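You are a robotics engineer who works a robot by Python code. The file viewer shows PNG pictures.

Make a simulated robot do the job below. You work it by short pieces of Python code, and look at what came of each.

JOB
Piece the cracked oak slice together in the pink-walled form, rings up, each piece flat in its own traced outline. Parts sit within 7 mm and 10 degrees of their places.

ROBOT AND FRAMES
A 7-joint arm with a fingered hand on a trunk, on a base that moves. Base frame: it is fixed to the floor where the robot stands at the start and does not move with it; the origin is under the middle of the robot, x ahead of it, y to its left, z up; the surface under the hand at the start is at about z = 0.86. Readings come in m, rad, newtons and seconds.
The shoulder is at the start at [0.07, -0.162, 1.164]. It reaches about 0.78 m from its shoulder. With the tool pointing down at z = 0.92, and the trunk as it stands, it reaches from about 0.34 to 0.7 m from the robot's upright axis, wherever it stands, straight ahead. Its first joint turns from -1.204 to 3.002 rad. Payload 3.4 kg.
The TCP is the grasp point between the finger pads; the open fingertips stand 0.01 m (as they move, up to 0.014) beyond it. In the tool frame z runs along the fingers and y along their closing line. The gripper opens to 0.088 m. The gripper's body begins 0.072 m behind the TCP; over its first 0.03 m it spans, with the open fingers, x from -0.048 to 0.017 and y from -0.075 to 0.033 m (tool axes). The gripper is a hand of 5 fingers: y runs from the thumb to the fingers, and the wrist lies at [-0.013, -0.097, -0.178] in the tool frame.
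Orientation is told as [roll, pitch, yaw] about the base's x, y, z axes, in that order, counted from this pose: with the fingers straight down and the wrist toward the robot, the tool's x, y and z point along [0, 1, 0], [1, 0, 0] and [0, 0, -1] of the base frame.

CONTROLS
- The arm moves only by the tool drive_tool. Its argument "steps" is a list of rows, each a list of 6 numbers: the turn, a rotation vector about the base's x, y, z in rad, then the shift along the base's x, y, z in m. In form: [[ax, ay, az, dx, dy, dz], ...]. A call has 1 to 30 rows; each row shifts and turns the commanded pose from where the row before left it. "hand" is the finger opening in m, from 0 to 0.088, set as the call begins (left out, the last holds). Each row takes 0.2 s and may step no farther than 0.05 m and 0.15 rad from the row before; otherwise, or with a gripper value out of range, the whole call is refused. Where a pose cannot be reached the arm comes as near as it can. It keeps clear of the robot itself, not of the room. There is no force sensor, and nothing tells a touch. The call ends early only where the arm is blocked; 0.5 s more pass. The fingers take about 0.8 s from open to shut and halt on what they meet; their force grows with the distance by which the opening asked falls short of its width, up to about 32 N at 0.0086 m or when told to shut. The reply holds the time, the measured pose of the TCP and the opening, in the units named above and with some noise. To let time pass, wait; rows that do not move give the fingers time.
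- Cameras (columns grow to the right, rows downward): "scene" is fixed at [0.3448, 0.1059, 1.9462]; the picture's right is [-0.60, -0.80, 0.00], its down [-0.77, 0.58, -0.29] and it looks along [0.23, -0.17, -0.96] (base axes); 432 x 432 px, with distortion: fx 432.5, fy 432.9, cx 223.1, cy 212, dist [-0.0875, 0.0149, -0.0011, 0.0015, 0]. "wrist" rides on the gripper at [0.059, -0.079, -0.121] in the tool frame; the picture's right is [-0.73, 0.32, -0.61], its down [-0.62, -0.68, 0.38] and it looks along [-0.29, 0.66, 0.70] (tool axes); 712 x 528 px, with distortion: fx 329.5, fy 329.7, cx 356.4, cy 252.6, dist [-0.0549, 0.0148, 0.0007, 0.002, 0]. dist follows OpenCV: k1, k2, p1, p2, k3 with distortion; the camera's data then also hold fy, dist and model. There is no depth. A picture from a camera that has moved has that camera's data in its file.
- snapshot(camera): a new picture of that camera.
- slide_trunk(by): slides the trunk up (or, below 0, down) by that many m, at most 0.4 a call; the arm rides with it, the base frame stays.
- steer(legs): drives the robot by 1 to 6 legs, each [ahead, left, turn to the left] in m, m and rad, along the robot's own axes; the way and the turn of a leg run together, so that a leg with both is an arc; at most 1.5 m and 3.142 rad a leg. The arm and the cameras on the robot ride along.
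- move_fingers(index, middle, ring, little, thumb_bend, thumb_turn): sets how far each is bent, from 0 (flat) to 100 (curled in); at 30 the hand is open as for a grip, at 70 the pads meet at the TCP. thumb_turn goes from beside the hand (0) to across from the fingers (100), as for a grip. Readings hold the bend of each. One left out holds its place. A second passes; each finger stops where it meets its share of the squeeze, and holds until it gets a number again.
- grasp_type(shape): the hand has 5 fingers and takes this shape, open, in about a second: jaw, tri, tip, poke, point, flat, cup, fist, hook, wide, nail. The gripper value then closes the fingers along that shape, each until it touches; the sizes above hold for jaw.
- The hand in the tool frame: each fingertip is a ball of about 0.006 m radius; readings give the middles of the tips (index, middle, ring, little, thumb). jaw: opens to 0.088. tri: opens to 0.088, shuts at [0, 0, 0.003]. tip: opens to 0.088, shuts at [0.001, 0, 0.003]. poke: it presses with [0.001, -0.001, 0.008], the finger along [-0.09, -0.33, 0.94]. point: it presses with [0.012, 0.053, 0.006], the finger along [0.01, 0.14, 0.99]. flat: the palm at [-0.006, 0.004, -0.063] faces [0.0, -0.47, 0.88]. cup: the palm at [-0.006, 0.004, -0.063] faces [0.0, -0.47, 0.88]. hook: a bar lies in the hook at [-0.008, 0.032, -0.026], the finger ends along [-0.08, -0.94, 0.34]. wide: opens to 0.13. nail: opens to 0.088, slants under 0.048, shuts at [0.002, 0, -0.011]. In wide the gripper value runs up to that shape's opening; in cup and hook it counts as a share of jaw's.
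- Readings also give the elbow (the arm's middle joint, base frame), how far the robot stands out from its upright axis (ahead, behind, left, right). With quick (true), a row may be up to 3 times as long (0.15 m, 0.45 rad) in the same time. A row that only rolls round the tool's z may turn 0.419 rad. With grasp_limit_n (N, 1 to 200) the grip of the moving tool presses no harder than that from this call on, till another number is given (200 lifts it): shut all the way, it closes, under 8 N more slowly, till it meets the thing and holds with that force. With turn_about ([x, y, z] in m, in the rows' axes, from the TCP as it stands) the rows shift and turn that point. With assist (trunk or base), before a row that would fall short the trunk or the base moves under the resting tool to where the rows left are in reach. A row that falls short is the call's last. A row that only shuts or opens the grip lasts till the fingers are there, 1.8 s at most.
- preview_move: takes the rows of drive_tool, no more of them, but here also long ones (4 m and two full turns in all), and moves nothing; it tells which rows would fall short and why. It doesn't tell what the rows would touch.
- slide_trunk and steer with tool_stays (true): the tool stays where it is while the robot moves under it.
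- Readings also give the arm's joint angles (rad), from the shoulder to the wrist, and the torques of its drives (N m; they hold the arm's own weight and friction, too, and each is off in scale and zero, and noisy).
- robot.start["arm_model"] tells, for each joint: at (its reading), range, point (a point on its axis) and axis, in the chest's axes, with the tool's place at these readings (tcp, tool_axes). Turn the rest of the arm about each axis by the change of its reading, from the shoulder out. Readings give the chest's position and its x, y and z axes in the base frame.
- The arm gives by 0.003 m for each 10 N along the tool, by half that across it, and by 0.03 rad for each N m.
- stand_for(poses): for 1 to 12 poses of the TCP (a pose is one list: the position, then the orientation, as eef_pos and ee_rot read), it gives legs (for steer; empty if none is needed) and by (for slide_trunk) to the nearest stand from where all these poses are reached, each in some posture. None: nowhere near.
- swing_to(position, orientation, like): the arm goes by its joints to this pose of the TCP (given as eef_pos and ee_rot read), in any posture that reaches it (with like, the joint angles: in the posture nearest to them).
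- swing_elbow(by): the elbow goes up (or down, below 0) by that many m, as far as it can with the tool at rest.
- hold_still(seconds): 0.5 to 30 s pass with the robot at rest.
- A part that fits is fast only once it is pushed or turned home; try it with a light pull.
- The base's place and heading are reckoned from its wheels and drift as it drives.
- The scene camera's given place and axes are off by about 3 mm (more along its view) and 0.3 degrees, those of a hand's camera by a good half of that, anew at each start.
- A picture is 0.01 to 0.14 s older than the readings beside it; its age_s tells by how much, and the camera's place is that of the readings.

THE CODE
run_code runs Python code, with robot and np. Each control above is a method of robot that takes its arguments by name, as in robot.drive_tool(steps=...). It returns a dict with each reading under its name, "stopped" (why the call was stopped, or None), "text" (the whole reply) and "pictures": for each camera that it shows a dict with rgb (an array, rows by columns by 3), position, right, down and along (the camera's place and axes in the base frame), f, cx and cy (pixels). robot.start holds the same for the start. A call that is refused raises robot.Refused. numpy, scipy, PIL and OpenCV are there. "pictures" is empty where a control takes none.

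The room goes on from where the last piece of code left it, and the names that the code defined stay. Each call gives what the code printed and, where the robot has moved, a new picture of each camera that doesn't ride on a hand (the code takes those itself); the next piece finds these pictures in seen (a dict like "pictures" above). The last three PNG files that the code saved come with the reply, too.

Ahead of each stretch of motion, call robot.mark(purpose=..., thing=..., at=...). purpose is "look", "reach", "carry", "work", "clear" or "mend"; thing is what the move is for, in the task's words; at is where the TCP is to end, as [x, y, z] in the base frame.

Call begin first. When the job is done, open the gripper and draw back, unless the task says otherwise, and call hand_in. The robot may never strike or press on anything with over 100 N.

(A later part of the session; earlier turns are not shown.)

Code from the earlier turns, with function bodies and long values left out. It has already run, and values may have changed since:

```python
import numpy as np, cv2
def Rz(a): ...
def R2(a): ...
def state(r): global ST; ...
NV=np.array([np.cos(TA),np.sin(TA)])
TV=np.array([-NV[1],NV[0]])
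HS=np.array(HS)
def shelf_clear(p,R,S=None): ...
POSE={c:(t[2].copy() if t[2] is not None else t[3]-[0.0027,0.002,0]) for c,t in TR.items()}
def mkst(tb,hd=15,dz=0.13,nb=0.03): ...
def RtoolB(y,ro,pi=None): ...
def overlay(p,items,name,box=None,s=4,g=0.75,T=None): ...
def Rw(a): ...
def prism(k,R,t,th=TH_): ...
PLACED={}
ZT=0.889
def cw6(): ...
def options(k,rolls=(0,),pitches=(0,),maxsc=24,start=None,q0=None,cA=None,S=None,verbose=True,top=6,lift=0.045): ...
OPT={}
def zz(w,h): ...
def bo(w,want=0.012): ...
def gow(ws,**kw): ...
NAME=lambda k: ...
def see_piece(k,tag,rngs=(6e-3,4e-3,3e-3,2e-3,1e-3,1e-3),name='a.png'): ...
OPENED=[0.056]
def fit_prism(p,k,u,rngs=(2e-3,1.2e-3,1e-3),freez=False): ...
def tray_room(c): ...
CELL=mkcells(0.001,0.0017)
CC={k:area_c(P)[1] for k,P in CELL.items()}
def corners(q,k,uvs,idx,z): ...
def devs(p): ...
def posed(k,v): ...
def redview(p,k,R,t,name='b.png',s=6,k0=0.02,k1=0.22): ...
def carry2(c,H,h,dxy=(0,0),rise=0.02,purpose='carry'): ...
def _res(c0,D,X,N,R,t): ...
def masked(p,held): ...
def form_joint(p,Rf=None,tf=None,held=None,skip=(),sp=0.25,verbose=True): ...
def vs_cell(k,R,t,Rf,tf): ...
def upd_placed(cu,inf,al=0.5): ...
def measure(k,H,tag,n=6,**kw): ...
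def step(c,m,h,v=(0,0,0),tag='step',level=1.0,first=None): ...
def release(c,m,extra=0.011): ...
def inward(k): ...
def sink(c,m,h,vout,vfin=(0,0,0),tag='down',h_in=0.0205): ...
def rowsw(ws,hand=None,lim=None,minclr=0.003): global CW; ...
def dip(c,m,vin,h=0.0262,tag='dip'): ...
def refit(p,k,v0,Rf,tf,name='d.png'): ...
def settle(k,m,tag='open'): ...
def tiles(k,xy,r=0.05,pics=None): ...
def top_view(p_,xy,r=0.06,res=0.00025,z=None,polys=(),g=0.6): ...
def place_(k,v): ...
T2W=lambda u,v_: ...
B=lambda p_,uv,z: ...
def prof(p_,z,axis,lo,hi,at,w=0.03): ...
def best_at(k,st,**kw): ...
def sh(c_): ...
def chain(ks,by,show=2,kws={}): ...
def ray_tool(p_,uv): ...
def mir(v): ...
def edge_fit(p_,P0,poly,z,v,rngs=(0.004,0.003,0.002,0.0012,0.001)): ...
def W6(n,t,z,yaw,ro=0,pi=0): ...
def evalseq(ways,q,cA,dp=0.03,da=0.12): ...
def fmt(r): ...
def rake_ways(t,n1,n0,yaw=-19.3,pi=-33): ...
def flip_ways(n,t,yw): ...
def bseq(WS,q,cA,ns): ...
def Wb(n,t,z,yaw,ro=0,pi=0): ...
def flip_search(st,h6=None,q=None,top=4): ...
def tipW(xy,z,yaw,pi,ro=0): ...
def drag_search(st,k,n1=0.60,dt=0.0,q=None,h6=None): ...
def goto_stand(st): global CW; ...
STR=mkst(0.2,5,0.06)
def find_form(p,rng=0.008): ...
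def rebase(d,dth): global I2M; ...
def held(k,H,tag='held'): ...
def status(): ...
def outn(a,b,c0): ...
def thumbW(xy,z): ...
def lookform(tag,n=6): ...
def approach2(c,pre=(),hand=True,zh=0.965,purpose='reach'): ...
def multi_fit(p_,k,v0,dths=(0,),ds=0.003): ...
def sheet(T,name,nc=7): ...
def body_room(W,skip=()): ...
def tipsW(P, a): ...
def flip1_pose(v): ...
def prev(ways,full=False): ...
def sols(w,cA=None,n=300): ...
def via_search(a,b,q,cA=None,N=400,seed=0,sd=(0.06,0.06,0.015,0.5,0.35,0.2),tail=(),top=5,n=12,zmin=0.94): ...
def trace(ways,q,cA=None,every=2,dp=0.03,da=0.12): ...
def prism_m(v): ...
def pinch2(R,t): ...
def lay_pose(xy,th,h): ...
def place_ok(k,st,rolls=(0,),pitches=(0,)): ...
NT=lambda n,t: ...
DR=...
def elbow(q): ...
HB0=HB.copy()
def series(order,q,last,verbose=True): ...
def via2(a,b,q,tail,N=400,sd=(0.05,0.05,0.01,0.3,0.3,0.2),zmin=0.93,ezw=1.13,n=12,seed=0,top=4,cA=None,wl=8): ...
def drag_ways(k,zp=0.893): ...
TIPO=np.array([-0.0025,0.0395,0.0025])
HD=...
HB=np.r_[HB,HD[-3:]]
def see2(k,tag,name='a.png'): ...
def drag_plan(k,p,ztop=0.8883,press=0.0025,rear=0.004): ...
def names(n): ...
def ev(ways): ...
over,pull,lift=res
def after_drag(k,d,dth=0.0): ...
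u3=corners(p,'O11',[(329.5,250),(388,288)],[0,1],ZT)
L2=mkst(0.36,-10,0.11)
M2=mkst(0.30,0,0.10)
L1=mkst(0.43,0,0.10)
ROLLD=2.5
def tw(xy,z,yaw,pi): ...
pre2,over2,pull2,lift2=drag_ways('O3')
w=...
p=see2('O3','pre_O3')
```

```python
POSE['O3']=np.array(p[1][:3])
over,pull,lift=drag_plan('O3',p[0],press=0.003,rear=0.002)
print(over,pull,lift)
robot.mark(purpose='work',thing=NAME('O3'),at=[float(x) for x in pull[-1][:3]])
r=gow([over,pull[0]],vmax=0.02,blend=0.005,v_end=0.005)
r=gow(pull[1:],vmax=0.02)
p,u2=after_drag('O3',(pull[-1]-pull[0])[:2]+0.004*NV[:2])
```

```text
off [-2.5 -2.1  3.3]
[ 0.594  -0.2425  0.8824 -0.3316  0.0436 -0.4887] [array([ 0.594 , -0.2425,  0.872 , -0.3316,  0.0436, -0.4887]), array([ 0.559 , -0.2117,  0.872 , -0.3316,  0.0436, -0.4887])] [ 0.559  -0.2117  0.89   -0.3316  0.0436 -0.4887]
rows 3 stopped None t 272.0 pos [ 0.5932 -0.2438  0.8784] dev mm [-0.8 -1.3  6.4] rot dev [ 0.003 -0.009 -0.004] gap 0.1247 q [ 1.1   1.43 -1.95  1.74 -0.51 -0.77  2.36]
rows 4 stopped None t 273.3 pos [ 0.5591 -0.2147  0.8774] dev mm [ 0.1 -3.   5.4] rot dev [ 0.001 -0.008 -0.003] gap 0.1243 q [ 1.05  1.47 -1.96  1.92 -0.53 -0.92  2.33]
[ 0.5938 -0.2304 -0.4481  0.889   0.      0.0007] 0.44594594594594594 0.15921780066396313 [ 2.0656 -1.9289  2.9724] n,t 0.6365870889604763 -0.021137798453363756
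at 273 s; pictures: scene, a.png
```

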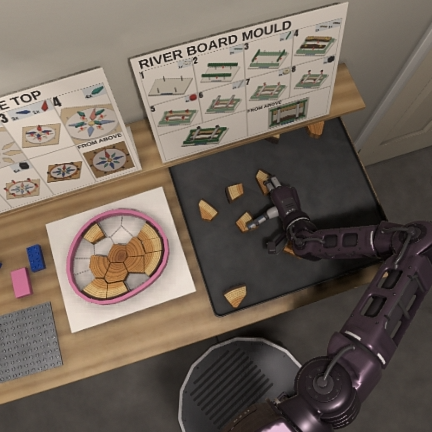

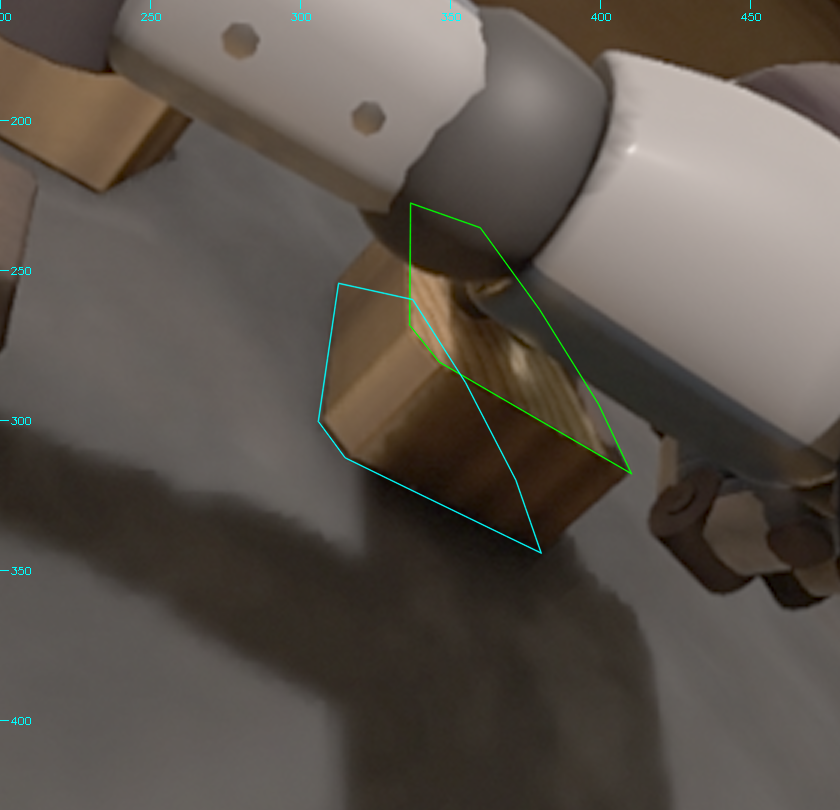

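```python
POSE['O3']=u2[:3].copy()
for k in ['O3','O7']:
  for nm,st in [('R',STR),('M2',M2),('L2',L2)]:
    print(k,nm,sh(best_at(k,st)),'|',sh(best_at(k,st,pitches=(0,-8,-15))))
DR['O12']={'y0': -19, 'y1': -28, 'pi': -34, 'pi1': -31, 'path': [(0.68, -0.108), (0.61, -0.105), (0.562, -0.075)]}
pre2,over2,pull2,lift2=drag_ways('O12')
print(fmt(ev([lift,pre2,over2]+pull2+[lift2])), prev([lift,pre2,over2]+pull2+[lift2]))
for w in [lift,pre2,over2]+pull2: print(body_room(w,skip=('O12',)),end=' ')
# plan picture
def nt(xy): return np.c_[np.atleast_2d(xy)@NV[:2],np.atleast_2d(xy)@TV[:2]]
def tray_plan(extra={},name='c.png',lines=()):
    import PIL.Image,PIL.ImageDraw
    s=2000; im=PIL.Image.new('RGB',(1100,1000),(60,60,60)); d=PIL.ImageDraw.Draw(im)
    f=lambda q:(((0.25-q[1])*s),((0.82-q[0])*s))
    d.line([f((0.701,0.25)),f((0.701,-0.3))],fill=(255,255,0))
    for k,v in list({k:POSE[k] for k in POSE if k not in PLACED}.items())+list(extra.items()):
        kk=k.rstrip("'")
        P=nt((CELL[kk]-CC[kk])@R2(v[2]).T+v[:2])
        d.polygon([f(q) for q in P],outline=(255,200,100) if kk==k else (100,255,100)); d.text(f(P.mean(0)),k)
    for L in lines: d.line([f(q) for q in L],fill=(100,200,255))
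    im.save(name)
ex={}
v=POSE['O12'].copy(); 
for i,(n_,t_) in enumerate(DR['O12']['path']):
    ex['O12'+"'"*(i+1)]=np.r_[NT(n_,t_)[:2],v[2]+np.radians(-9)*(i+1)/3]
v=POSE['I1']; ex["I1'"]=np.r_[NT(0.615,-0.205)[:2],v[2]]
tray_plan(ex)
```

```text
O3 R   10>  36 d15 s-0 d 22 |   10>  36 d15 s-0 d 22
O3 M2   10>  36 d15 s-0 d 24 |   10>  36 d15 s-0 d 24
O3 L2   10>  36 d15 s-0 d 24 |   10>  36 d15 s-0 d 24
O7 R   16> -90 d 8 s 7 W 28 |   16> -90 d 8 s 7 W 28
O7 M2   85> -21 d18 s-0 W 36 |   85> -21 d18 s-0 W 36
O7 L2   22> -84 d11 s 7 W 39 |   22> -84 d11 s 7 W 39
e  0 c 21 m0.20 tr 2.6 ez1.15 None
[0.0434] [0.0376] [0.0276] [0.0186] [0.0196] [0.0218] [0.0231] [0.0246] [0.025] [0.0256]
at 273 s; pictures: scene, c.png
```

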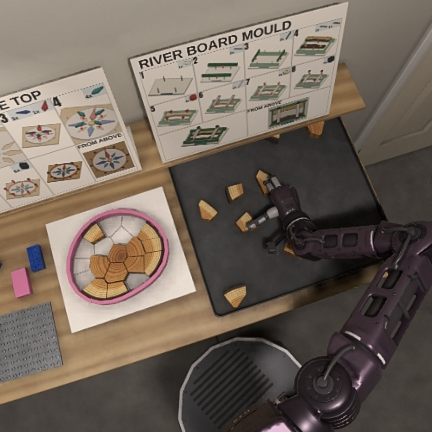

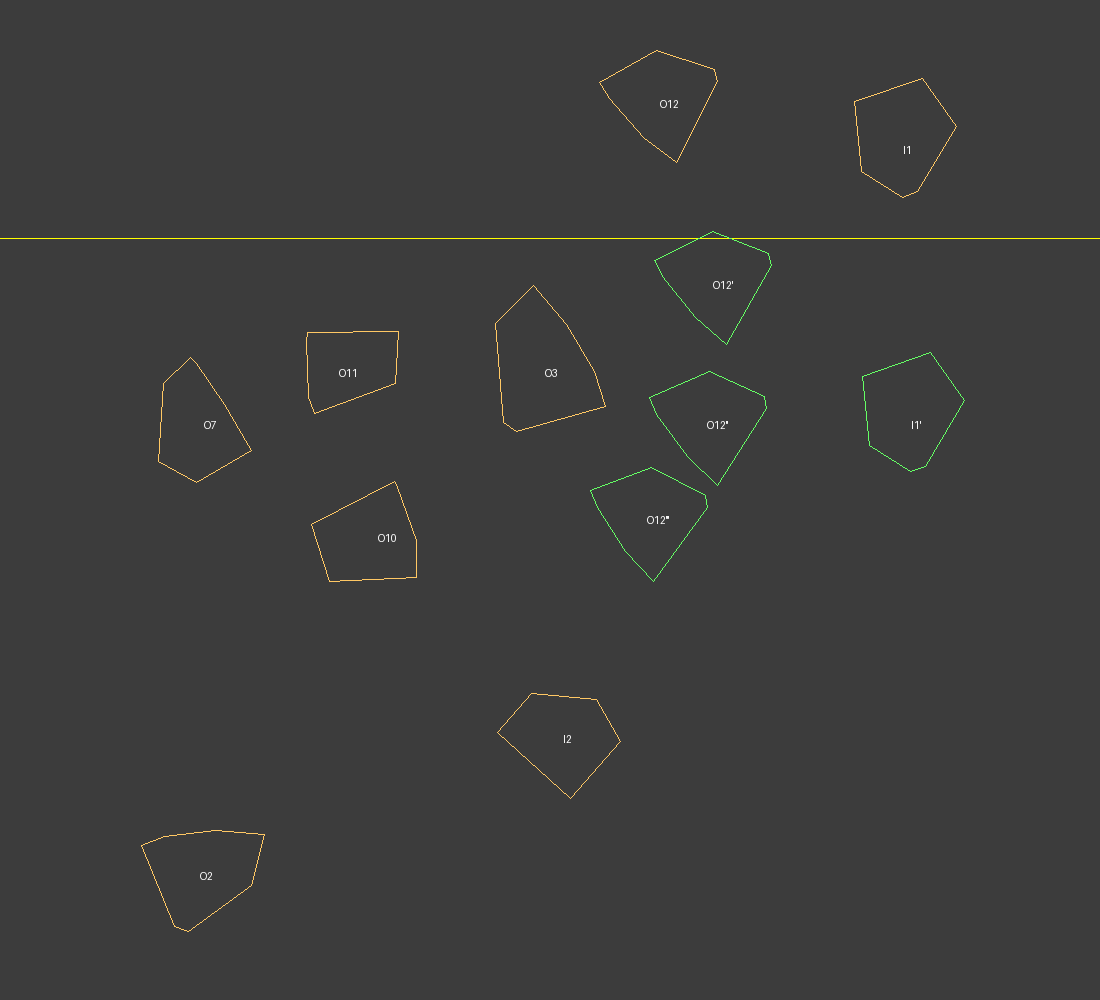

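```python
keep=POSE['O12'].copy()
for n_,t_ in [(0.62,-0.105),(0.60,-0.10),(0.58,-0.095),(0.562,-0.075)]:
  for dth in (0,-9):
    POSE['O12']=np.r_[NT(n_,t_)[:2],keep[2]+np.radians(dth)]
    print(n_,t_,dth,' | '.join(nm+' '+sh(best_at('O12',st)) for nm,st in [('R',STR),('M2',M2),('L2',L2)]))
POSE['O12']=keep
```

```text
0.62 -0.105 0 R                        | M2                        | L2                       
0.62 -0.105 -9 R                        | M2   18> -54 d17 s-0 d 35 | L2                       
0.6 -0.1 0 R                        | M2   27> -54 d17 s-0 d 35 | L2                       
0.6 -0.1 -9 R                        | M2   18> -54 d17 s-0 d 35 | L2                       
0.58 -0.095 0 R                        | M2   27> -54 d17 s-0 d 35 | L2                       
0.58 -0.095 -9 R                        | M2   18> -54 d17 s-0 d 35 | L2                       
0.562 -0.075 0 R                        | M2   27> -54 d17 s-0 d 35 | L2   27> -54 d17 s-0 d 35
0.562 -0.075 -9 R                        | M2   18> -54 d17 s-0 d 34 | L2   18> -54 d17 s-0 d 34
at 273 s; pictures: none, as the robot has not moved
```

```python
DR['O12']['path']=[(0.68,-0.108),(0.61,-0.103),(0.56,-0.075)]
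pre2,over2,pull2,lift2=drag_ways('O12')
robot.mark(purpose='reach',thing=NAME('O12'),at=[float(x) for x in over2[:3]])
r=gow([lift,pre2],vmax=0.035)
p=see2('O12','pre_O12')
print(POSE['O12'],p[1])
```

```text
rows 7 stopped None t 275.3 pos [ 0.6495 -0.3127  0.8945] dev mm [-0.5 -1.2  2.4] rot dev [ 0.005 -0.001 -0.006] gap 0.1246 q [ 1.1   1.34 -1.91  1.36 -0.76 -0.58  2.66]
O12 seen [ 0.6974 -0.3317  1.3802] [-3.1 -0.3 -1.6] fit 0.67 0.25 [-1.3 -2.8  1.8]
 tips [ 0.6802 -0.328   0.9138] vs piece mm [-17.3   3.6  24.8] [[0.0061, 0.0386, 0.004], [-0.0081, 0.0368, 0.0028]]
[ 0.7005 -0.3314  1.4087] [ 0.6974 -0.3317  1.3802]
at 275 s; pictures: scene, a.png
```

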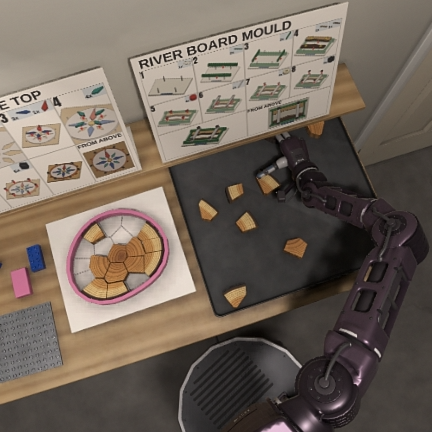

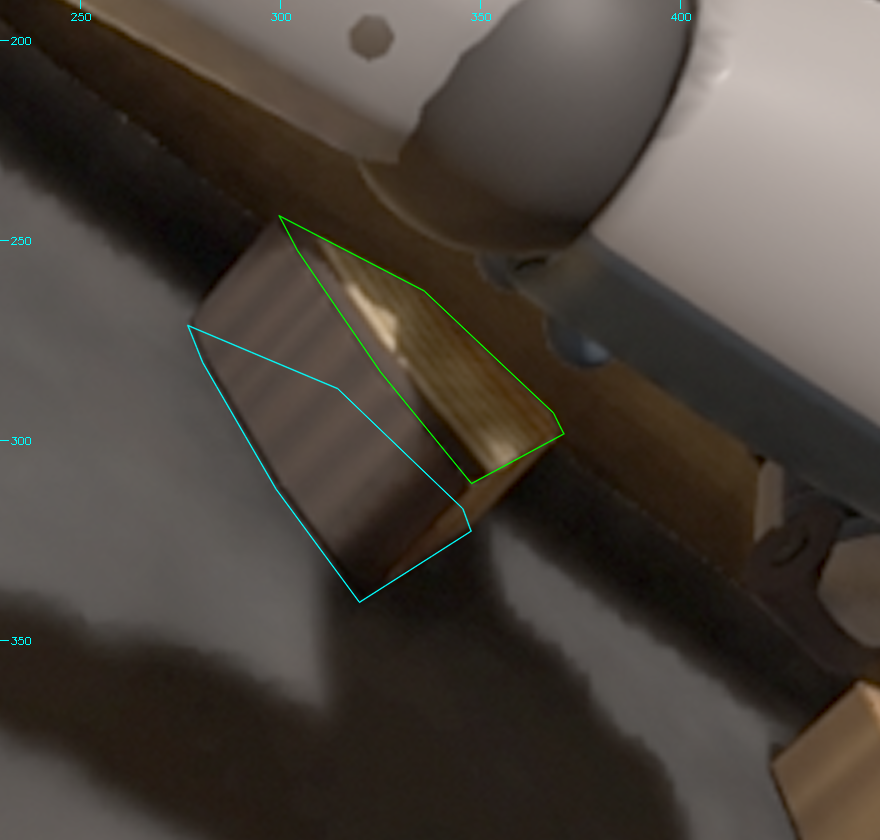

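```python
POSE['O12']=np.array(p[1][:3])
over,pull,lift=drag_plan('O12',p[0],press=0.003,rear=0.003)
print(fmt(ev([over]+pull+[lift])),prev([over]+pull+[lift]))
robot.mark(purpose='work',thing=NAME('O12'),at=[float(x) for x in pull[-1][:3]])
r=gow([over,pull[0]],vmax=0.02,blend=0.005,v_end=0.005)
r=gow(pull[1:],vmax=0.02)
tipxy=lambda w:(w[:3]+Rw(w[3:])@TIPO)[:2]
p,u2=after_drag('O12',tipxy(pull[-1])-tipxy(pull[0])+0.005*NV[:2],np.radians(-9))
```

```text
off [-0.9 -2.   2.1]
e  0 c 26 m0.18 tr 1.7 ez1.15 None
rows 3 stopped None t 276.3 pos [ 0.669  -0.3193  0.8739] dev mm [-0.6 -2.   4.3] rot dev [ 0.007 -0.009 -0.002] gap 0.1247 q [ 1.03  1.23 -1.88  1.17 -0.86 -0.55  2.81]
rows 12 stopped None t 279.0 pos [ 0.4736 -0.2387  0.8771] dev mm [-1.1 -3.5  5.7] rot dev [ 0.003 -0.003 -0.005] gap 0.125 q [ 0.8   1.57 -1.95  2.07 -0.65 -1.22  2.49]
[ 0.5089 -0.2588  1.0147  0.889   0.      0.    ] 0.41379310344827586 0.15123749726324656 [  3.2337  -2.2351 -11.9434] n,t 0.565790654841624 -0.07604069773912911
at 279 s; pictures: scene, a.png
```

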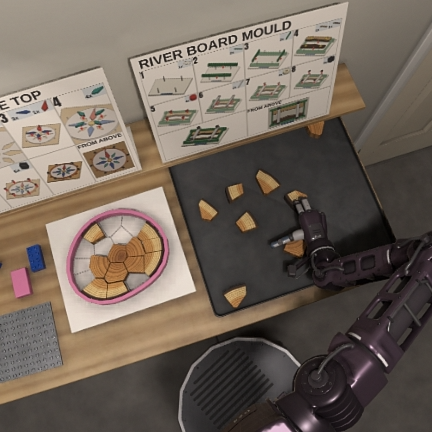

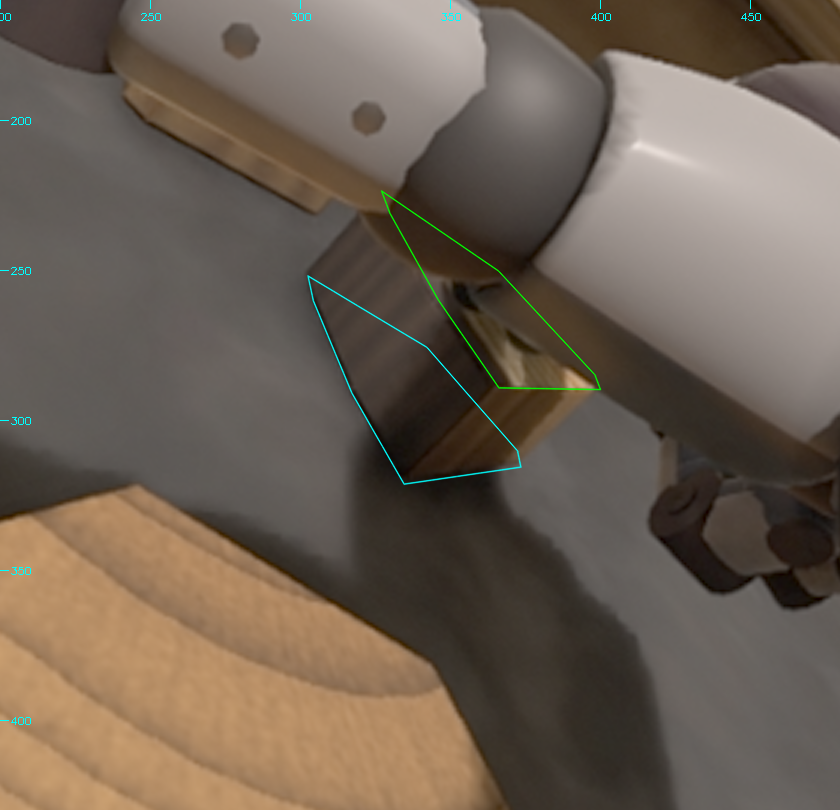

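```python
POSE['O12']=u2[:3].copy()
print(' | '.join(nm+' '+sh(best_at('O12',st)) for nm,st in [('R',STR),('M2',M2),('L2',L2)]))
pre2,over2,pull2,lift2=drag_ways('I1')
mid=None
print(fmt(ev([lift,pre2,over2]+pull2+[lift2])), prev([lift,pre2,over2]+pull2+[lift2]))
for w in [lift,(lift+pre2)/2,pre2,over2]+pull2: print(body_room(w,skip=('I1',)),end=' ')
keep=POSE['I1'].copy()
print()
for n_,t_ in [(0.635,-0.2),(0.615,-0.205),(0.615,-0.18),(0.60,-0.19)]:
  for dth in (-25,-12,0,12):
    POSE['I1']=np.r_[NT(n_,t_)[:2],keep[2]+np.radians(dth)]
    print(n_,t_,dth,sh(best_at('I1',STR)))
POSE['I1']=keep
```

```text
R                        | M2    4> -54 d17 s-0 d 34 | L2    4> -54 d17 s-0 d 34
e  0 c 23 m0.22 tr 2.3 ez1.16 None
[0.0401] [0.0414] [0.0436] [0.0342] [0.0253] [0.0225] 
0.635 -0.2 -25  -88>  72 d11 s-6 F 23
0.635 -0.2 -12  -75>  72 d11 s-6 F 19
0.635 -0.2 0  -63>  72 d11 s-6 F 19
0.635 -0.2 12  -51>  72 d11 s-6 F 19
0.615 -0.205 -25  -88>  72 d11 s-6 F 24
0.615 -0.205 -12  -75>  72 d11 s-6 F 20
0.615 -0.205 0  -63>  72 d11 s-6 F 19
0.615 -0.205 12  -51>  72 d11 s-6 F 19
0.615 -0.18 -25  -85>  75 d14 s-4 F 26
0.615 -0.18 -12  -75>  72 d11 s-6 F 20
0.615 -0.18 0  -63>  72 d11 s-6 F 19
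0.615 -0.18 12  -51>  72 d11 s-6 F 19
0.6 -0.19 -25  -85>  75 d14 s-4 F 25
0.6 -0.19 -12  -75>  72 d11 s-6 F 20
0.6 -0.19 0  -63>  72 d11 s-6 F 19
0.6 -0.19 12  -51>  72 d11 s-6 F 19
at 279 s; pictures: scene
```

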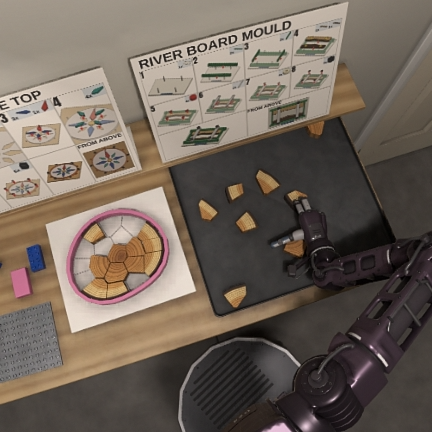

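```python
DR['I1']['path']=[(0.62,-0.203)]
pre2,over2,pull2,lift2=drag_ways('I1')
robot.mark(purpose='reach',thing=NAME('I1'),at=[float(x) for x in over2[:3]])
r=gow([lift,pre2],vmax=0.04)
p=see2('I1','pre_I1')
print(POSE['I1'],p[1])
```

```text
rows 9 stopped None t 281.3 pos [ 0.6023 -0.4019  0.895 ] dev mm [-2.1 -2.1  1.7] rot dev [ 0.008 -0.    -0.002] gap 0.125 q [ 0.94  1.4  -1.71  1.33 -0.29 -0.7   2.38]
I1 seen [ 0.6417 -0.4386 -2.3977] [-1.9 -0.2 -2.5] fit 0.84 0.24 [-0.7 -3.8  2.5]
 tips [ 0.6279 -0.429   0.9143] vs piece mm [-13.8   9.6  25.3] [[0.0047, 0.0391, 0.003], [-0.0077, 0.0368, 0.0032]]
[ 0.6436 -0.4383 -2.3541] [ 0.6417 -0.4386 -2.3977]
at 281 s; pictures: scene, a.png
```

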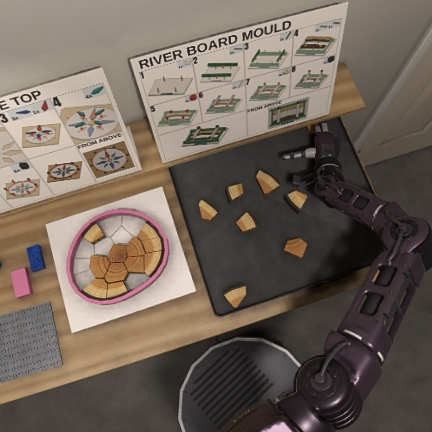

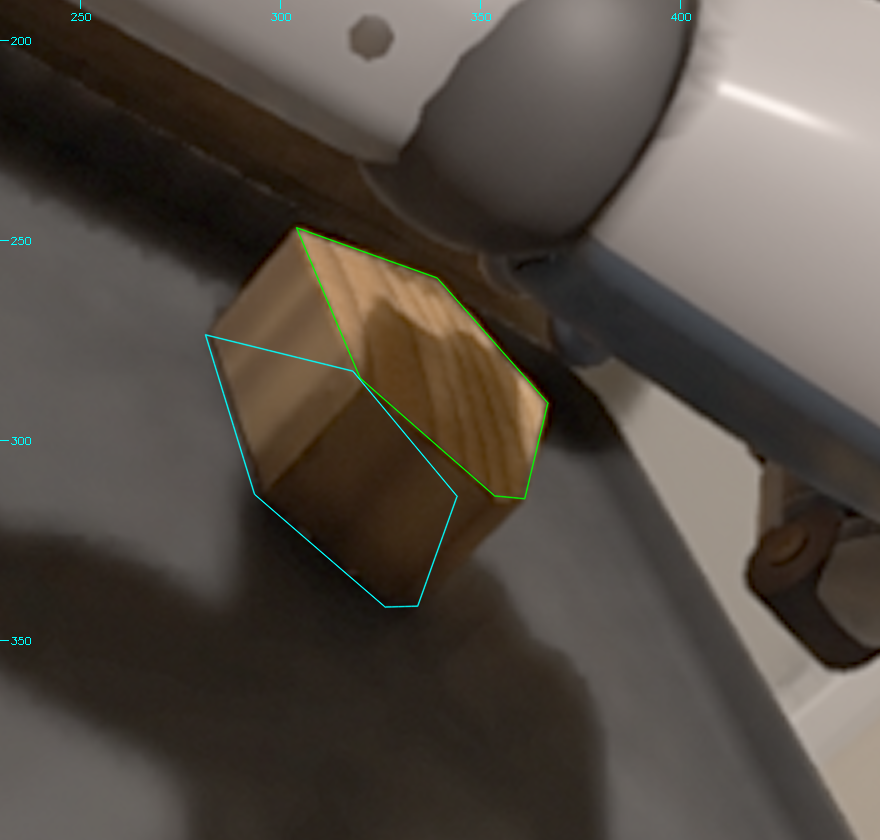

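```python
POSE['I1']=np.array(p[1][:3])
over,pull,lift=drag_plan('I1',p[0],press=0.003,rear=0.002)
print(fmt(ev([over]+pull+[lift])),prev([over]+pull+[lift]))
robot.mark(purpose='work',thing=NAME('I1'),at=[float(x) for x in pull[-1][:3]])
r=gow([over,pull[0]],vmax=0.02,blend=0.005,v_end=0.005)
r=gow(pull[1:],vmax=0.02)
p,u2=after_drag('I1',tipxy(pull[-1])-tipxy(pull[0])+0.005*NV[:2],0)
```

```text
off [-1.4 -2.9  2.1]
e  0 c 26 m0.36 tr 1.2 ez1.15 None
rows 3 stopped None t 282.3 pos [ 0.6207 -0.4135  0.8765] dev mm [-0.  -2.3  5.7] rot dev [ 0.003 -0.002 -0.003] gap 0.125 q [ 0.9   1.3  -1.7   1.14 -0.34 -0.62  2.47]
rows 8 stopped None t 284.4 pos [ 0.4951 -0.3713  0.8753] dev mm [-0.1 -2.8  4.5] rot dev [ 0.004 -0.004 -0.004] gap 0.1242 q [ 0.7   1.58 -1.75  1.7  -0.49 -0.99  2.64]
[ 0.5189 -0.3979 -2.3373  0.889   0.      0.    ] 0.373134328358209 0.22873360167534418 [-2.0213 -0.3895  3.4573] n,t 0.6212210734498581 -0.20403570020302972
at 284 s; pictures: scene, a.png
```

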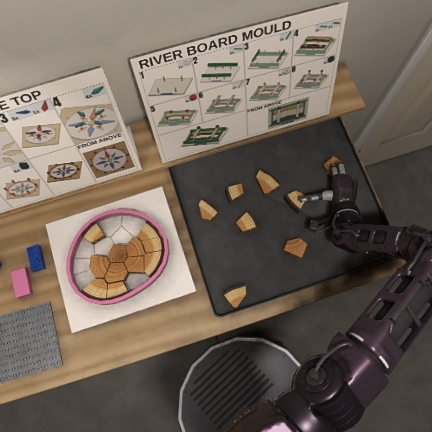

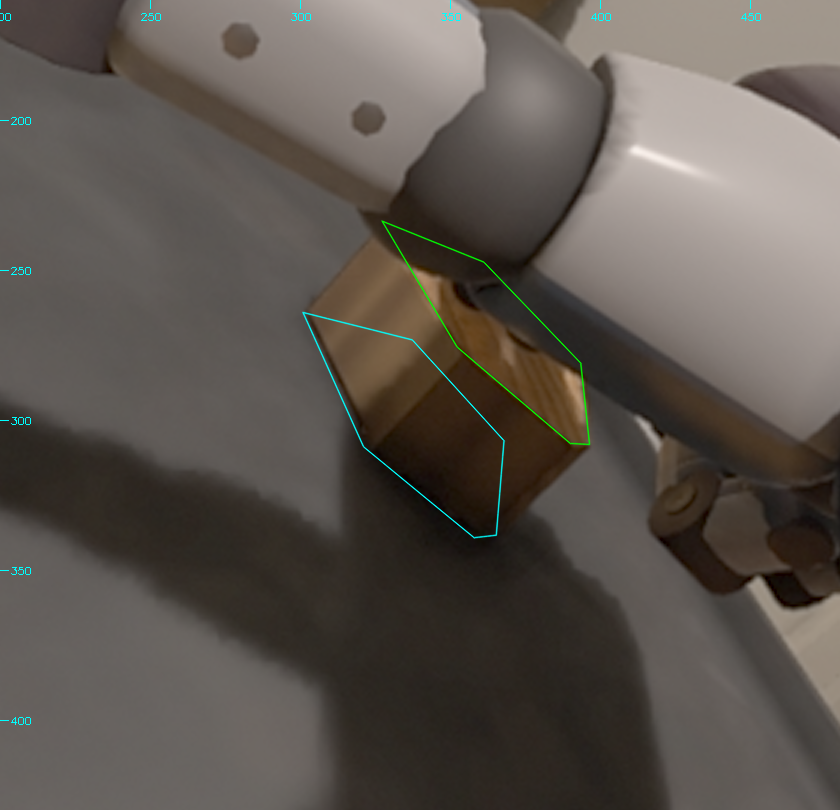

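```python
POSE['I1']=u2[:3].copy()
import dis
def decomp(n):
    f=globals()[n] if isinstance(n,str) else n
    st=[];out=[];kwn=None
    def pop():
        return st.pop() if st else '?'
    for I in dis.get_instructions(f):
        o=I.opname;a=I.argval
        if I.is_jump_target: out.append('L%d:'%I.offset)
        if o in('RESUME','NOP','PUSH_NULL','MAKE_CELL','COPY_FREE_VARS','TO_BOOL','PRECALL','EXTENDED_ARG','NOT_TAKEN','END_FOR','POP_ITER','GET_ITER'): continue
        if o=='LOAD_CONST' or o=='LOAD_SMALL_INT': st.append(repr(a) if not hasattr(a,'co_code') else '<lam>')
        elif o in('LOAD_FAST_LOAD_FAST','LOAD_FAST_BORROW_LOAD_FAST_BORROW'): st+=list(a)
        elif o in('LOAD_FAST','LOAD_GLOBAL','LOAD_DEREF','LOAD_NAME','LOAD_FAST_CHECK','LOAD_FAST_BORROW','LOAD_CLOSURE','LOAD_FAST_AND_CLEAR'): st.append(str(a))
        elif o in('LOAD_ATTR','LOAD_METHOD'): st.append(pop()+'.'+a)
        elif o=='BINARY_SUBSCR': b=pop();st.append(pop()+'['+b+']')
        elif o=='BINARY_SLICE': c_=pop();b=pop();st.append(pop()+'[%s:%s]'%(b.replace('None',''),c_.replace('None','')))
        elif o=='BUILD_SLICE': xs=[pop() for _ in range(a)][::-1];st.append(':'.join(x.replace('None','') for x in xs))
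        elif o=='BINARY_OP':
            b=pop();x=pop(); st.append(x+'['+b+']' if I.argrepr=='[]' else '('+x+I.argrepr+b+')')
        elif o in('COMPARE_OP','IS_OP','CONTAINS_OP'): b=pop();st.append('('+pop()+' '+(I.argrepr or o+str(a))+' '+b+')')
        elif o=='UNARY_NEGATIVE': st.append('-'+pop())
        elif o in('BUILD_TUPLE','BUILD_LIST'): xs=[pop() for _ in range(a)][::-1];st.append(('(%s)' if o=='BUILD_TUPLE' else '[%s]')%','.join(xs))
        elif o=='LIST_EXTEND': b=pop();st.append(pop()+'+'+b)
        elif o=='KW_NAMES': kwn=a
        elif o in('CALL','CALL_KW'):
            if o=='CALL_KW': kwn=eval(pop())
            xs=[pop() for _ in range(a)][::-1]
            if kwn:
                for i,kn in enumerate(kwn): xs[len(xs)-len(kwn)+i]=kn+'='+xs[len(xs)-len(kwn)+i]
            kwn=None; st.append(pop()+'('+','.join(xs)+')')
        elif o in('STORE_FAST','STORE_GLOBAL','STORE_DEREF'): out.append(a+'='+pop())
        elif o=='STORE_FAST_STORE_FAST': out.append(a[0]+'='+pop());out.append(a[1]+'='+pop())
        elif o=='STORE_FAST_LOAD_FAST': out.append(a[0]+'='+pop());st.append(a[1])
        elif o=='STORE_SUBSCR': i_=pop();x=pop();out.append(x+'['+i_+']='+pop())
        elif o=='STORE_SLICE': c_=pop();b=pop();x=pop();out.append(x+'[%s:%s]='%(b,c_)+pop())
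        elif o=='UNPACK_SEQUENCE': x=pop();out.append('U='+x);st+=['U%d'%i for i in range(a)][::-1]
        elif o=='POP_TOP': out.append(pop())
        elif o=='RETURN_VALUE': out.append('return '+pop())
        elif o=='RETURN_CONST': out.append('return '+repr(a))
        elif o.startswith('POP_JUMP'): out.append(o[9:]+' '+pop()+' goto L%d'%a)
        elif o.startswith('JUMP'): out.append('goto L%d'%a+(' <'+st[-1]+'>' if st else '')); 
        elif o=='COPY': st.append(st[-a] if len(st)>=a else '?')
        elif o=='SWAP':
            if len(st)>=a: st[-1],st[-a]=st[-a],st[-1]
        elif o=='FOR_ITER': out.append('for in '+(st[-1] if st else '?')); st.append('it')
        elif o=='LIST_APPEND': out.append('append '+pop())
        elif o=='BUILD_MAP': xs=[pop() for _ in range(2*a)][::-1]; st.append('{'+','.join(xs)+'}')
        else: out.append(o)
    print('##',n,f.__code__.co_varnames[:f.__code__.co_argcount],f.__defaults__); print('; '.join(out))
for n in ['approach2','see_piece','pick','bo','backoff','carry2','release']: decomp(n)
```

```text
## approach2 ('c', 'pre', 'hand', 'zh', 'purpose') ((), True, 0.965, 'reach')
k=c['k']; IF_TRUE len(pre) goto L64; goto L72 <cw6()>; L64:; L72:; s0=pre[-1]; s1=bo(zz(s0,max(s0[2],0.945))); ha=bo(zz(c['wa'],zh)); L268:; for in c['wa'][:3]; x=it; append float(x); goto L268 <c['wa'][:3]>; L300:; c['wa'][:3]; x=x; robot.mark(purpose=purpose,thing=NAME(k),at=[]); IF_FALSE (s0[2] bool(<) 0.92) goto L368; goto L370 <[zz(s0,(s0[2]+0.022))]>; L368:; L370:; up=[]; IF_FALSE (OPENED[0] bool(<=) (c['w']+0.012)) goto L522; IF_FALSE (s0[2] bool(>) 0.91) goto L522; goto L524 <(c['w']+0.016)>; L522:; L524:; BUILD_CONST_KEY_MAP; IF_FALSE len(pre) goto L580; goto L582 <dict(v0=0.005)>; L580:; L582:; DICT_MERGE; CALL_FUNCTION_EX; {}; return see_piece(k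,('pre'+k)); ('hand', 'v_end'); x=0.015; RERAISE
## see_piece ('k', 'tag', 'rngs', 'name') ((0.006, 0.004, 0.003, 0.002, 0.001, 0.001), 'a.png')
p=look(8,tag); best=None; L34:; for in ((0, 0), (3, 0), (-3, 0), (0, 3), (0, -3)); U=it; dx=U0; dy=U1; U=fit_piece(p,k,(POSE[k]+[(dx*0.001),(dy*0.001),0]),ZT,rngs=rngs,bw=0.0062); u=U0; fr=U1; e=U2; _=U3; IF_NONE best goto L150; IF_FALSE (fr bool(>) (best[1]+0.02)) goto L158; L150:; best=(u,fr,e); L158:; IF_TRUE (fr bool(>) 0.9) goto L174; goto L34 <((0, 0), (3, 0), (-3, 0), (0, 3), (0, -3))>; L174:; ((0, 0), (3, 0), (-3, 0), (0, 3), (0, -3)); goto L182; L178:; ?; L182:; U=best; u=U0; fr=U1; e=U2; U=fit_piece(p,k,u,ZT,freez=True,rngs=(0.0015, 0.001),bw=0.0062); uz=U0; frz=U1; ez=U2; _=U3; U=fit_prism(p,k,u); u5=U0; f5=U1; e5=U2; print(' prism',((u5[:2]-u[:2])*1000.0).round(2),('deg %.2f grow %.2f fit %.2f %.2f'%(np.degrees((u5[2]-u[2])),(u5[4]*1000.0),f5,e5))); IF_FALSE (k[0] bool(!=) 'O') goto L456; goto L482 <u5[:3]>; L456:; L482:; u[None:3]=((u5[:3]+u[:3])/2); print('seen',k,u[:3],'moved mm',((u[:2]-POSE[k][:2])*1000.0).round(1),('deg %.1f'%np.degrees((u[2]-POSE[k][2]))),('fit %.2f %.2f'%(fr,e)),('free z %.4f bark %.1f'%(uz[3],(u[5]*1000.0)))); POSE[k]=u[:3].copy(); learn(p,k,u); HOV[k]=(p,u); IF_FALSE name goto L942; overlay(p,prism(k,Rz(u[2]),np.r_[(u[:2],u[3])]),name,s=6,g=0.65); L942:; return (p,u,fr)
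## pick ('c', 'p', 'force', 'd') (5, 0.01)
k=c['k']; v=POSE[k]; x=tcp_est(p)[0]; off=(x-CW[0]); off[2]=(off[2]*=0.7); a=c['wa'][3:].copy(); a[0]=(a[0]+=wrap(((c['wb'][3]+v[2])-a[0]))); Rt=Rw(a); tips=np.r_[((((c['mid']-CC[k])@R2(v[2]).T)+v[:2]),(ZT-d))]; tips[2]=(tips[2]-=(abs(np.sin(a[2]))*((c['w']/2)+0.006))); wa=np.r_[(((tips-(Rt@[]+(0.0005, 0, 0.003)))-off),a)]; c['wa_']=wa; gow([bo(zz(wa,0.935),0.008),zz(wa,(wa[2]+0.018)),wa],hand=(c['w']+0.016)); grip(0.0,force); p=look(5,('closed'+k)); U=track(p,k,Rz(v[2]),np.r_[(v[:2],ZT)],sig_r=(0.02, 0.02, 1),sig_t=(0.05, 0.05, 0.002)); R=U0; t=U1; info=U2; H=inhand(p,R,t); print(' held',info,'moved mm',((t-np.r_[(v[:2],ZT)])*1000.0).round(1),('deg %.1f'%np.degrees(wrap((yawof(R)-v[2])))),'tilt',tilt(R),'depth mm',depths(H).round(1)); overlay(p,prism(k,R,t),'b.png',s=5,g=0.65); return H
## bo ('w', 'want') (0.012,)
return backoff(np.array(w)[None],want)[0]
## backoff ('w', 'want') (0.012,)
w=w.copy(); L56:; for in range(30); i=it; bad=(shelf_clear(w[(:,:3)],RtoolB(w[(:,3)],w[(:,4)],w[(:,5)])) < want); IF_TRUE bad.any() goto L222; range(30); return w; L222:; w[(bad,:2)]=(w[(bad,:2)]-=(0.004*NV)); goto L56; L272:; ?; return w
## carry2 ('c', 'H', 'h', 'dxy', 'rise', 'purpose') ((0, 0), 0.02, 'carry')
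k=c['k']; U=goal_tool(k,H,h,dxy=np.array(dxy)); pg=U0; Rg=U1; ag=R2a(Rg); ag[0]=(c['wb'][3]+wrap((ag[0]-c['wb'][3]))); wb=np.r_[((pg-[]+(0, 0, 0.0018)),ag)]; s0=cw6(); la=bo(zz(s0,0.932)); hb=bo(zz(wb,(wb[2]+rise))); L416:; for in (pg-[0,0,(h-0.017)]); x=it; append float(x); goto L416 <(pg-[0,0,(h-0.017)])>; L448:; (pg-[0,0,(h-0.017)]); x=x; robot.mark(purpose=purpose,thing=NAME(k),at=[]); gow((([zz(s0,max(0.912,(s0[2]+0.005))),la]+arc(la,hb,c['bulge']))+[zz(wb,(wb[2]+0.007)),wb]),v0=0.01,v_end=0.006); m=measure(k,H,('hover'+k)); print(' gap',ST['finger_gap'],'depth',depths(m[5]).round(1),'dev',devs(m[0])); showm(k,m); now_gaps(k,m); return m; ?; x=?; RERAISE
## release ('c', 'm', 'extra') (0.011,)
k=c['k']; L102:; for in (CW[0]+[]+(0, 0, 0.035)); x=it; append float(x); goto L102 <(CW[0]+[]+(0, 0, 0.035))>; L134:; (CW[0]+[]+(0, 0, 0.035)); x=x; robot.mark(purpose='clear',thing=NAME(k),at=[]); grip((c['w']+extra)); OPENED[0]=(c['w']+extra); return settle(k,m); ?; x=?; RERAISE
at 284 s; pictures: none, as the robot has not moved
```

```python
decomp('shelf_clear')
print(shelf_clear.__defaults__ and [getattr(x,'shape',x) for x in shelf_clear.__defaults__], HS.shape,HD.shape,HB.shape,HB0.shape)
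print(HS); print(HD[len(HS)-2:] if len(HD)>=len(HS) else HD)
decomp('options'); decomp('descr')
```

```text
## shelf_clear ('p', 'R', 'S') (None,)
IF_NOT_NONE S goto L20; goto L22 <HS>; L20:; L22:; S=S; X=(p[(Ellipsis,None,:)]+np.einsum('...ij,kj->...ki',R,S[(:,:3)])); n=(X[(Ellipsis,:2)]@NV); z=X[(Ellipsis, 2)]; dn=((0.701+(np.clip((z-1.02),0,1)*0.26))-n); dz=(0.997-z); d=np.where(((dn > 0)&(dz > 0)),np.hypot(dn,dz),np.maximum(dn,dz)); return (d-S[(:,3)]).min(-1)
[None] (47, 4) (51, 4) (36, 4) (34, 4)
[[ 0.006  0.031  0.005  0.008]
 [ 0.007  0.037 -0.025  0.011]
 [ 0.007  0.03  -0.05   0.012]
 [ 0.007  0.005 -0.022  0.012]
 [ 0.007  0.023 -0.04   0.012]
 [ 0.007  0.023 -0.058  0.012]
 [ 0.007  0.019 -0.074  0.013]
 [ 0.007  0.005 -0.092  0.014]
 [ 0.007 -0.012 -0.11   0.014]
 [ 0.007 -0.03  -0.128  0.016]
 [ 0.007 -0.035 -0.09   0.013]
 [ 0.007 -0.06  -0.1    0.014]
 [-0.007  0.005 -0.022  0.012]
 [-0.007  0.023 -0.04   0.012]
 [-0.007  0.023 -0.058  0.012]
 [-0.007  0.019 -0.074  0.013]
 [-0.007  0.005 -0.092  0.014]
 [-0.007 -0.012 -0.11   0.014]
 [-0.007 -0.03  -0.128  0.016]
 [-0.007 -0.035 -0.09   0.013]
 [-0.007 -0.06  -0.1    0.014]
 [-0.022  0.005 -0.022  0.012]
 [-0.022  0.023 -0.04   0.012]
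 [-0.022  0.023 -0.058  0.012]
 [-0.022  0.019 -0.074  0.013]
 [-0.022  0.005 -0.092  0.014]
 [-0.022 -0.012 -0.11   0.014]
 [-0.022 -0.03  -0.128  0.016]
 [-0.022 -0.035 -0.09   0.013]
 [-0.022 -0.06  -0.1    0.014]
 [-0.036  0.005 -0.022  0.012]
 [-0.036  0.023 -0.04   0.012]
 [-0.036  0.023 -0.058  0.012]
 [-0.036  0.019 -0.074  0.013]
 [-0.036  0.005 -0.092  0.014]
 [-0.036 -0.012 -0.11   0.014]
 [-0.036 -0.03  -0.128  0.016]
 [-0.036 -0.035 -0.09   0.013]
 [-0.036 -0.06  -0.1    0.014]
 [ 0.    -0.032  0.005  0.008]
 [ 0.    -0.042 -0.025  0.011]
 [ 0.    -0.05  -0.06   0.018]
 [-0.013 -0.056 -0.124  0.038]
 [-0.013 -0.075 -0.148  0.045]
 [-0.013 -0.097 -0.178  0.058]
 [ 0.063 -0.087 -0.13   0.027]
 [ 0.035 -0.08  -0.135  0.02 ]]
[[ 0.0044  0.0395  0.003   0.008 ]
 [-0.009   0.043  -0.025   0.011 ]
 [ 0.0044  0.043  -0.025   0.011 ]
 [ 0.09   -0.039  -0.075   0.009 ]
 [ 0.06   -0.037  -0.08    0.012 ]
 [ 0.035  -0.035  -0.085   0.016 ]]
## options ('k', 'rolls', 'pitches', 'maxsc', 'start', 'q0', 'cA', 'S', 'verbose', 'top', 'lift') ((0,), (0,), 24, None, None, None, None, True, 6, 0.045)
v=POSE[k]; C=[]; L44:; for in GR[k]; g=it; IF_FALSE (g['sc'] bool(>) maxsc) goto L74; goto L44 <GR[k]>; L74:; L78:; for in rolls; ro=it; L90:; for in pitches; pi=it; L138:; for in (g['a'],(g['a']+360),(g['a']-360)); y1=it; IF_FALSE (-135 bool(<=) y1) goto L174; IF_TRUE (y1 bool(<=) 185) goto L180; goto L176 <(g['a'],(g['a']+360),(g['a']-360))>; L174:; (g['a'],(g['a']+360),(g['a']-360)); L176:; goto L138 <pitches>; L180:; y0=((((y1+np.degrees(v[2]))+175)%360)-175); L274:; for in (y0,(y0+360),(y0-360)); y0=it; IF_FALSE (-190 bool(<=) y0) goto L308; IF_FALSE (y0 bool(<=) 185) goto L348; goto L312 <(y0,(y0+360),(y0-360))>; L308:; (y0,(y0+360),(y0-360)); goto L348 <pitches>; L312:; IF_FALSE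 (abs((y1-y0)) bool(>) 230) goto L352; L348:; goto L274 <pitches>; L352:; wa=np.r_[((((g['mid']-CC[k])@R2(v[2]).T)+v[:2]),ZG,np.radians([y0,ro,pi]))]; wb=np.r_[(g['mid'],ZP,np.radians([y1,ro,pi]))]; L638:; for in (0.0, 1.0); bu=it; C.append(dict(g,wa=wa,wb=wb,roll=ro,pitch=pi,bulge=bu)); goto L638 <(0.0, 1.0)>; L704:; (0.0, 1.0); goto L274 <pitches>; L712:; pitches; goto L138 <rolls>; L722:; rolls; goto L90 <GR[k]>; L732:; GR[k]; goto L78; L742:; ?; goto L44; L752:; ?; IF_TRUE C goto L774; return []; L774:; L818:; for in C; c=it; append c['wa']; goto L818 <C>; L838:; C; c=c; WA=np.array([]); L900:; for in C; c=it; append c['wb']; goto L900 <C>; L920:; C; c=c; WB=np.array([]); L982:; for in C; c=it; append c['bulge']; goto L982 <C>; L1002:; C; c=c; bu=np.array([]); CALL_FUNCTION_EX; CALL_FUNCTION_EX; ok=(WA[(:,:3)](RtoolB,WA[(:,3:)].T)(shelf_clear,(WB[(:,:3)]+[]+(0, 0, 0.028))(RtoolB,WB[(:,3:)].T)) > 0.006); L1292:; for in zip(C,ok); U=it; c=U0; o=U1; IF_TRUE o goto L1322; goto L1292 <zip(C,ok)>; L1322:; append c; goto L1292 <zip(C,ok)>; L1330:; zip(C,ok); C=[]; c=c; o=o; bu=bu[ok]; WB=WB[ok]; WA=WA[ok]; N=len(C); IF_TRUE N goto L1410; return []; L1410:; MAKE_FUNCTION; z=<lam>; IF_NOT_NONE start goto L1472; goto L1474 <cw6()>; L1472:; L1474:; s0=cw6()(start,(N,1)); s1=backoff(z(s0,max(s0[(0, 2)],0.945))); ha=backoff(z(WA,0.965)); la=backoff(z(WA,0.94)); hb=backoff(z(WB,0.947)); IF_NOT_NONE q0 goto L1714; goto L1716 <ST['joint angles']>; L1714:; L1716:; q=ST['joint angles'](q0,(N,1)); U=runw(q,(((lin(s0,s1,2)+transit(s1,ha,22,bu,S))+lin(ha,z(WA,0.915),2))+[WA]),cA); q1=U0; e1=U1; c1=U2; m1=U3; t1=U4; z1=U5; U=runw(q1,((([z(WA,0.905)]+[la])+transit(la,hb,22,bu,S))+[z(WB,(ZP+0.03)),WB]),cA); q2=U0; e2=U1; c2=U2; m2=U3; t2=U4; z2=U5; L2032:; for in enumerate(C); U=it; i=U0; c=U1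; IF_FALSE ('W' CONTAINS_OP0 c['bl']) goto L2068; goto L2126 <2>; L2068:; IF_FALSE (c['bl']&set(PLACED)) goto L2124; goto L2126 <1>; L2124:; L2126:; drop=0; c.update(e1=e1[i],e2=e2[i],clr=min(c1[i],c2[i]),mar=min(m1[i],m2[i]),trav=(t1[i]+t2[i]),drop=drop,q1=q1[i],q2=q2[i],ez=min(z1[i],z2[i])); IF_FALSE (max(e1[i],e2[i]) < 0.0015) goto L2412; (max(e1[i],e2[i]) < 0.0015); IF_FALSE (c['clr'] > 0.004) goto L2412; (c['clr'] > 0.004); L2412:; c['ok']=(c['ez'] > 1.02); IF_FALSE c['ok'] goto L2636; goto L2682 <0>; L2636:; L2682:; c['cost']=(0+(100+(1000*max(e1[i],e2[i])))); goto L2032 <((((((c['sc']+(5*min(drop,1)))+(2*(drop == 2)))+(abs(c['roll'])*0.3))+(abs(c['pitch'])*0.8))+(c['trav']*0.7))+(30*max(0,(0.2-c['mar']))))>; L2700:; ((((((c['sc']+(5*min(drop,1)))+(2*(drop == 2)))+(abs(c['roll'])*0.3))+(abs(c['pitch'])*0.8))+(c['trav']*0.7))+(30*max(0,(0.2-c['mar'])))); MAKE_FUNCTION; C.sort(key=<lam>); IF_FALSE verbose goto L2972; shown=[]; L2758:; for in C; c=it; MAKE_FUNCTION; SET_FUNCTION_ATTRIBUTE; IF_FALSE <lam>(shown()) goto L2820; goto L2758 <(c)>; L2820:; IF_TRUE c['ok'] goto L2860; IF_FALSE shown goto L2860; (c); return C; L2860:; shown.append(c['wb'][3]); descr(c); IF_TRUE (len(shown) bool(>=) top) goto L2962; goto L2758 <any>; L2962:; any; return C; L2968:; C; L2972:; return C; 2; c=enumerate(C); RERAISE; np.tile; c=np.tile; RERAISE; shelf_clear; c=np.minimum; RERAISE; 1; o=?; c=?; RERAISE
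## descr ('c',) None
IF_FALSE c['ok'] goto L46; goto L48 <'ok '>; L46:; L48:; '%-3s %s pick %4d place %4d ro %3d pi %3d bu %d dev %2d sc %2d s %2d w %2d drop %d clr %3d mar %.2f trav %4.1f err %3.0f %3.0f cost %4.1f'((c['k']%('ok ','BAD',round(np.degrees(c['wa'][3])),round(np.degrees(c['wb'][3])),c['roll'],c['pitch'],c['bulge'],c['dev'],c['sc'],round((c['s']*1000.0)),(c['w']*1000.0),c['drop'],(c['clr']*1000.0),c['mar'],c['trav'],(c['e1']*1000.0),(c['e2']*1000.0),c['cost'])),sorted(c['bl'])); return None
at 284 s; pictures: none, as the robot has not moved
```

```python
OPT['I1']=options('I1',start=lift)
c=OPT['I1'][0]
print(c['wa'],c['wb'],c['w'],tray_room(c))
ha=bo(zz(c['wa'],0.955))
mid=lift+(ha-lift)*np.array([0.25,0.25,0.55,0.4,0.4,0.35])
ways=[lift,mid,ha]
print(fmt(ev(ways)),prev(ways))
Wd=np.array([a+(b-a)*s for a,b in zip([cw6()]+ways[:-1],ways) for s in np.linspace(0,1,6)])
print(shelf_clear(Wd[:,:3],RtoolB(*Wd[:,3:].T),HD).round(3))
print(np.array([(w[:3]+Rw(w[3:])@TIPO)[2] for w in Wd]).round(3))
print(body_room(Wd,skip=()).round(3))
status()
```

```text
I1  ok  pick  -62 place   72 ro   0 pi   0 bu 0 dev 11 sc 15 s -6 w 49 drop 0 clr  38 mar 0.37 trav  6.2 err   0   0 cost 19.8 ['I2', 'O12']
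I1  ok  pick  -86 place   48 ro   0 pi   0 bu 0 dev 16 sc 17 s  2 w 46 drop 1 clr  25 mar 0.08 trav  5.6 err   0   0 cost 30.3 ['C', 'O12']
[ 0.5124 -0.4008  0.882  -1.0807  0.      0.    ] [0.7108 0.2055 0.8948 1.2566 0.     0.    ] 0.04914994269516808 (np.float64(0.06903622186393844), 'O12')
e  0 c 45 m0.41 tr 2.1 ez1.21 None
[0.11  0.108 0.106 0.103 0.101 0.099 0.099 0.093 0.087 0.082 0.077 0.072 0.072 0.065 0.059 0.053 0.047 0.042]
[0.89  0.893 0.897 0.9   0.904 0.908 0.908 0.913 0.919 0.925 0.931 0.937 0.937 0.94  0.943 0.946 0.949 0.952]
[0.019 0.023 0.026 0.03  0.033 0.037 0.037 0.047 0.057 0.066 0.076 0.086 0.086 0.092 0.097 0.103 0.107 0.112]
I5   [ 0.1 -0.5] 0.0 deg {'C': 1.0, 'I4': 1.4, 'I6': 1.7, 'O8': 2.7, 'O9': 3.7}
C    [-0.7  0. ] 0.3 deg {'I3': 0.3, 'I4': 1.5, 'I5': 1.0, 'I6': 1.4}
I4   [-0.4  0.1] -0.6 deg {'C': 1.5, 'I3': 0.0, 'I5': 1.4, 'O6': 0.9}
I6   [-0.1 -0.5] 0.3 deg {'C': 1.4, 'I5': 1.7, 'O9': 2.8}
I3   [-0.4  1.3] 3.4 deg {'C': 0.3, 'I4': 0.0, 'O4': 2.3, 'O5': 1.9, 'O6': 0.5}
O9   [0.2 1.4] -1.1 deg {'I5': 3.7, 'I6': 2.8, 'O8': 1.4, 'W': 0.5}
O5   [ 0.9 -0.4] -0.2 deg {'I3': 1.9, 'O4': 0.2, 'O6': 0.8, 'W': 1.4}
O6   [ 1.5 -0.4] 1.1 deg {'I3': 0.5, 'I4': 0.9, 'O5': 0.8, 'W': 2.5}
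O8   [0.3 2. ] -0.9 deg {'I5': 2.7, 'O9': 1.4, 'W': 1.1}
O4   [-0.   1.3] 0.2 deg {'I3': 2.3, 'O5': 0.2, 'W': 2.9}
O1   [-0.7  1.5] 1.1 deg {'W': 1.9}
at 284 s; pictures: scene
```

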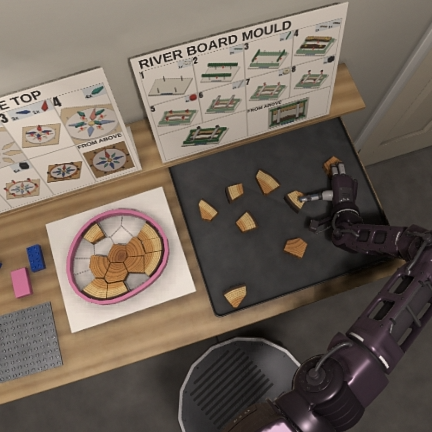

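```python
robot.mark(purpose='reach',thing=NAME('I1'),at=[float(x) for x in c['wa'][:3]])
gow(ways,v_end=0.015)
r=state(robot.grasp_type(shape='tip')); print(ST['shape'],ST['finger_gap'],ST['bend'],ST['stopped'])
OPENED[0]=ST['finger_gap']
HBD=HB.copy(); HB=HB0.copy()
p,u,fr=see_piece('I1','preI1')
print(devs(p),tray_room(c))
```

```text
rows 8 stopped None t 286.6 pos [ 0.5114 -0.4022  0.9574] dev mm [-1.  -1.4  2.4] rot dev [ 0.007 -0.002 -0.006] gap 0.1243 q [ 0.96  1.66 -1.34  1.54  0.95 -0.96  1.39]
tip 0.0783 [33.0, 93.0, 95.0, 96.0, 35.0, 97.0] None
 prism [ 0.03 -0.1 ] deg 0.11 grow -0.12 fit 0.77 0.14
seen I1 [ 0.5193 -0.3985 -2.3133] moved mm [ 0.5 -0.6] deg 1.4 fit 0.97 0.19 free z 0.8879 bark 0.0
[-1.5 -1.6  2. ] (np.float64(0.07030610285791665), 'O12')
at 288 s; pictures: scene, a.png
```

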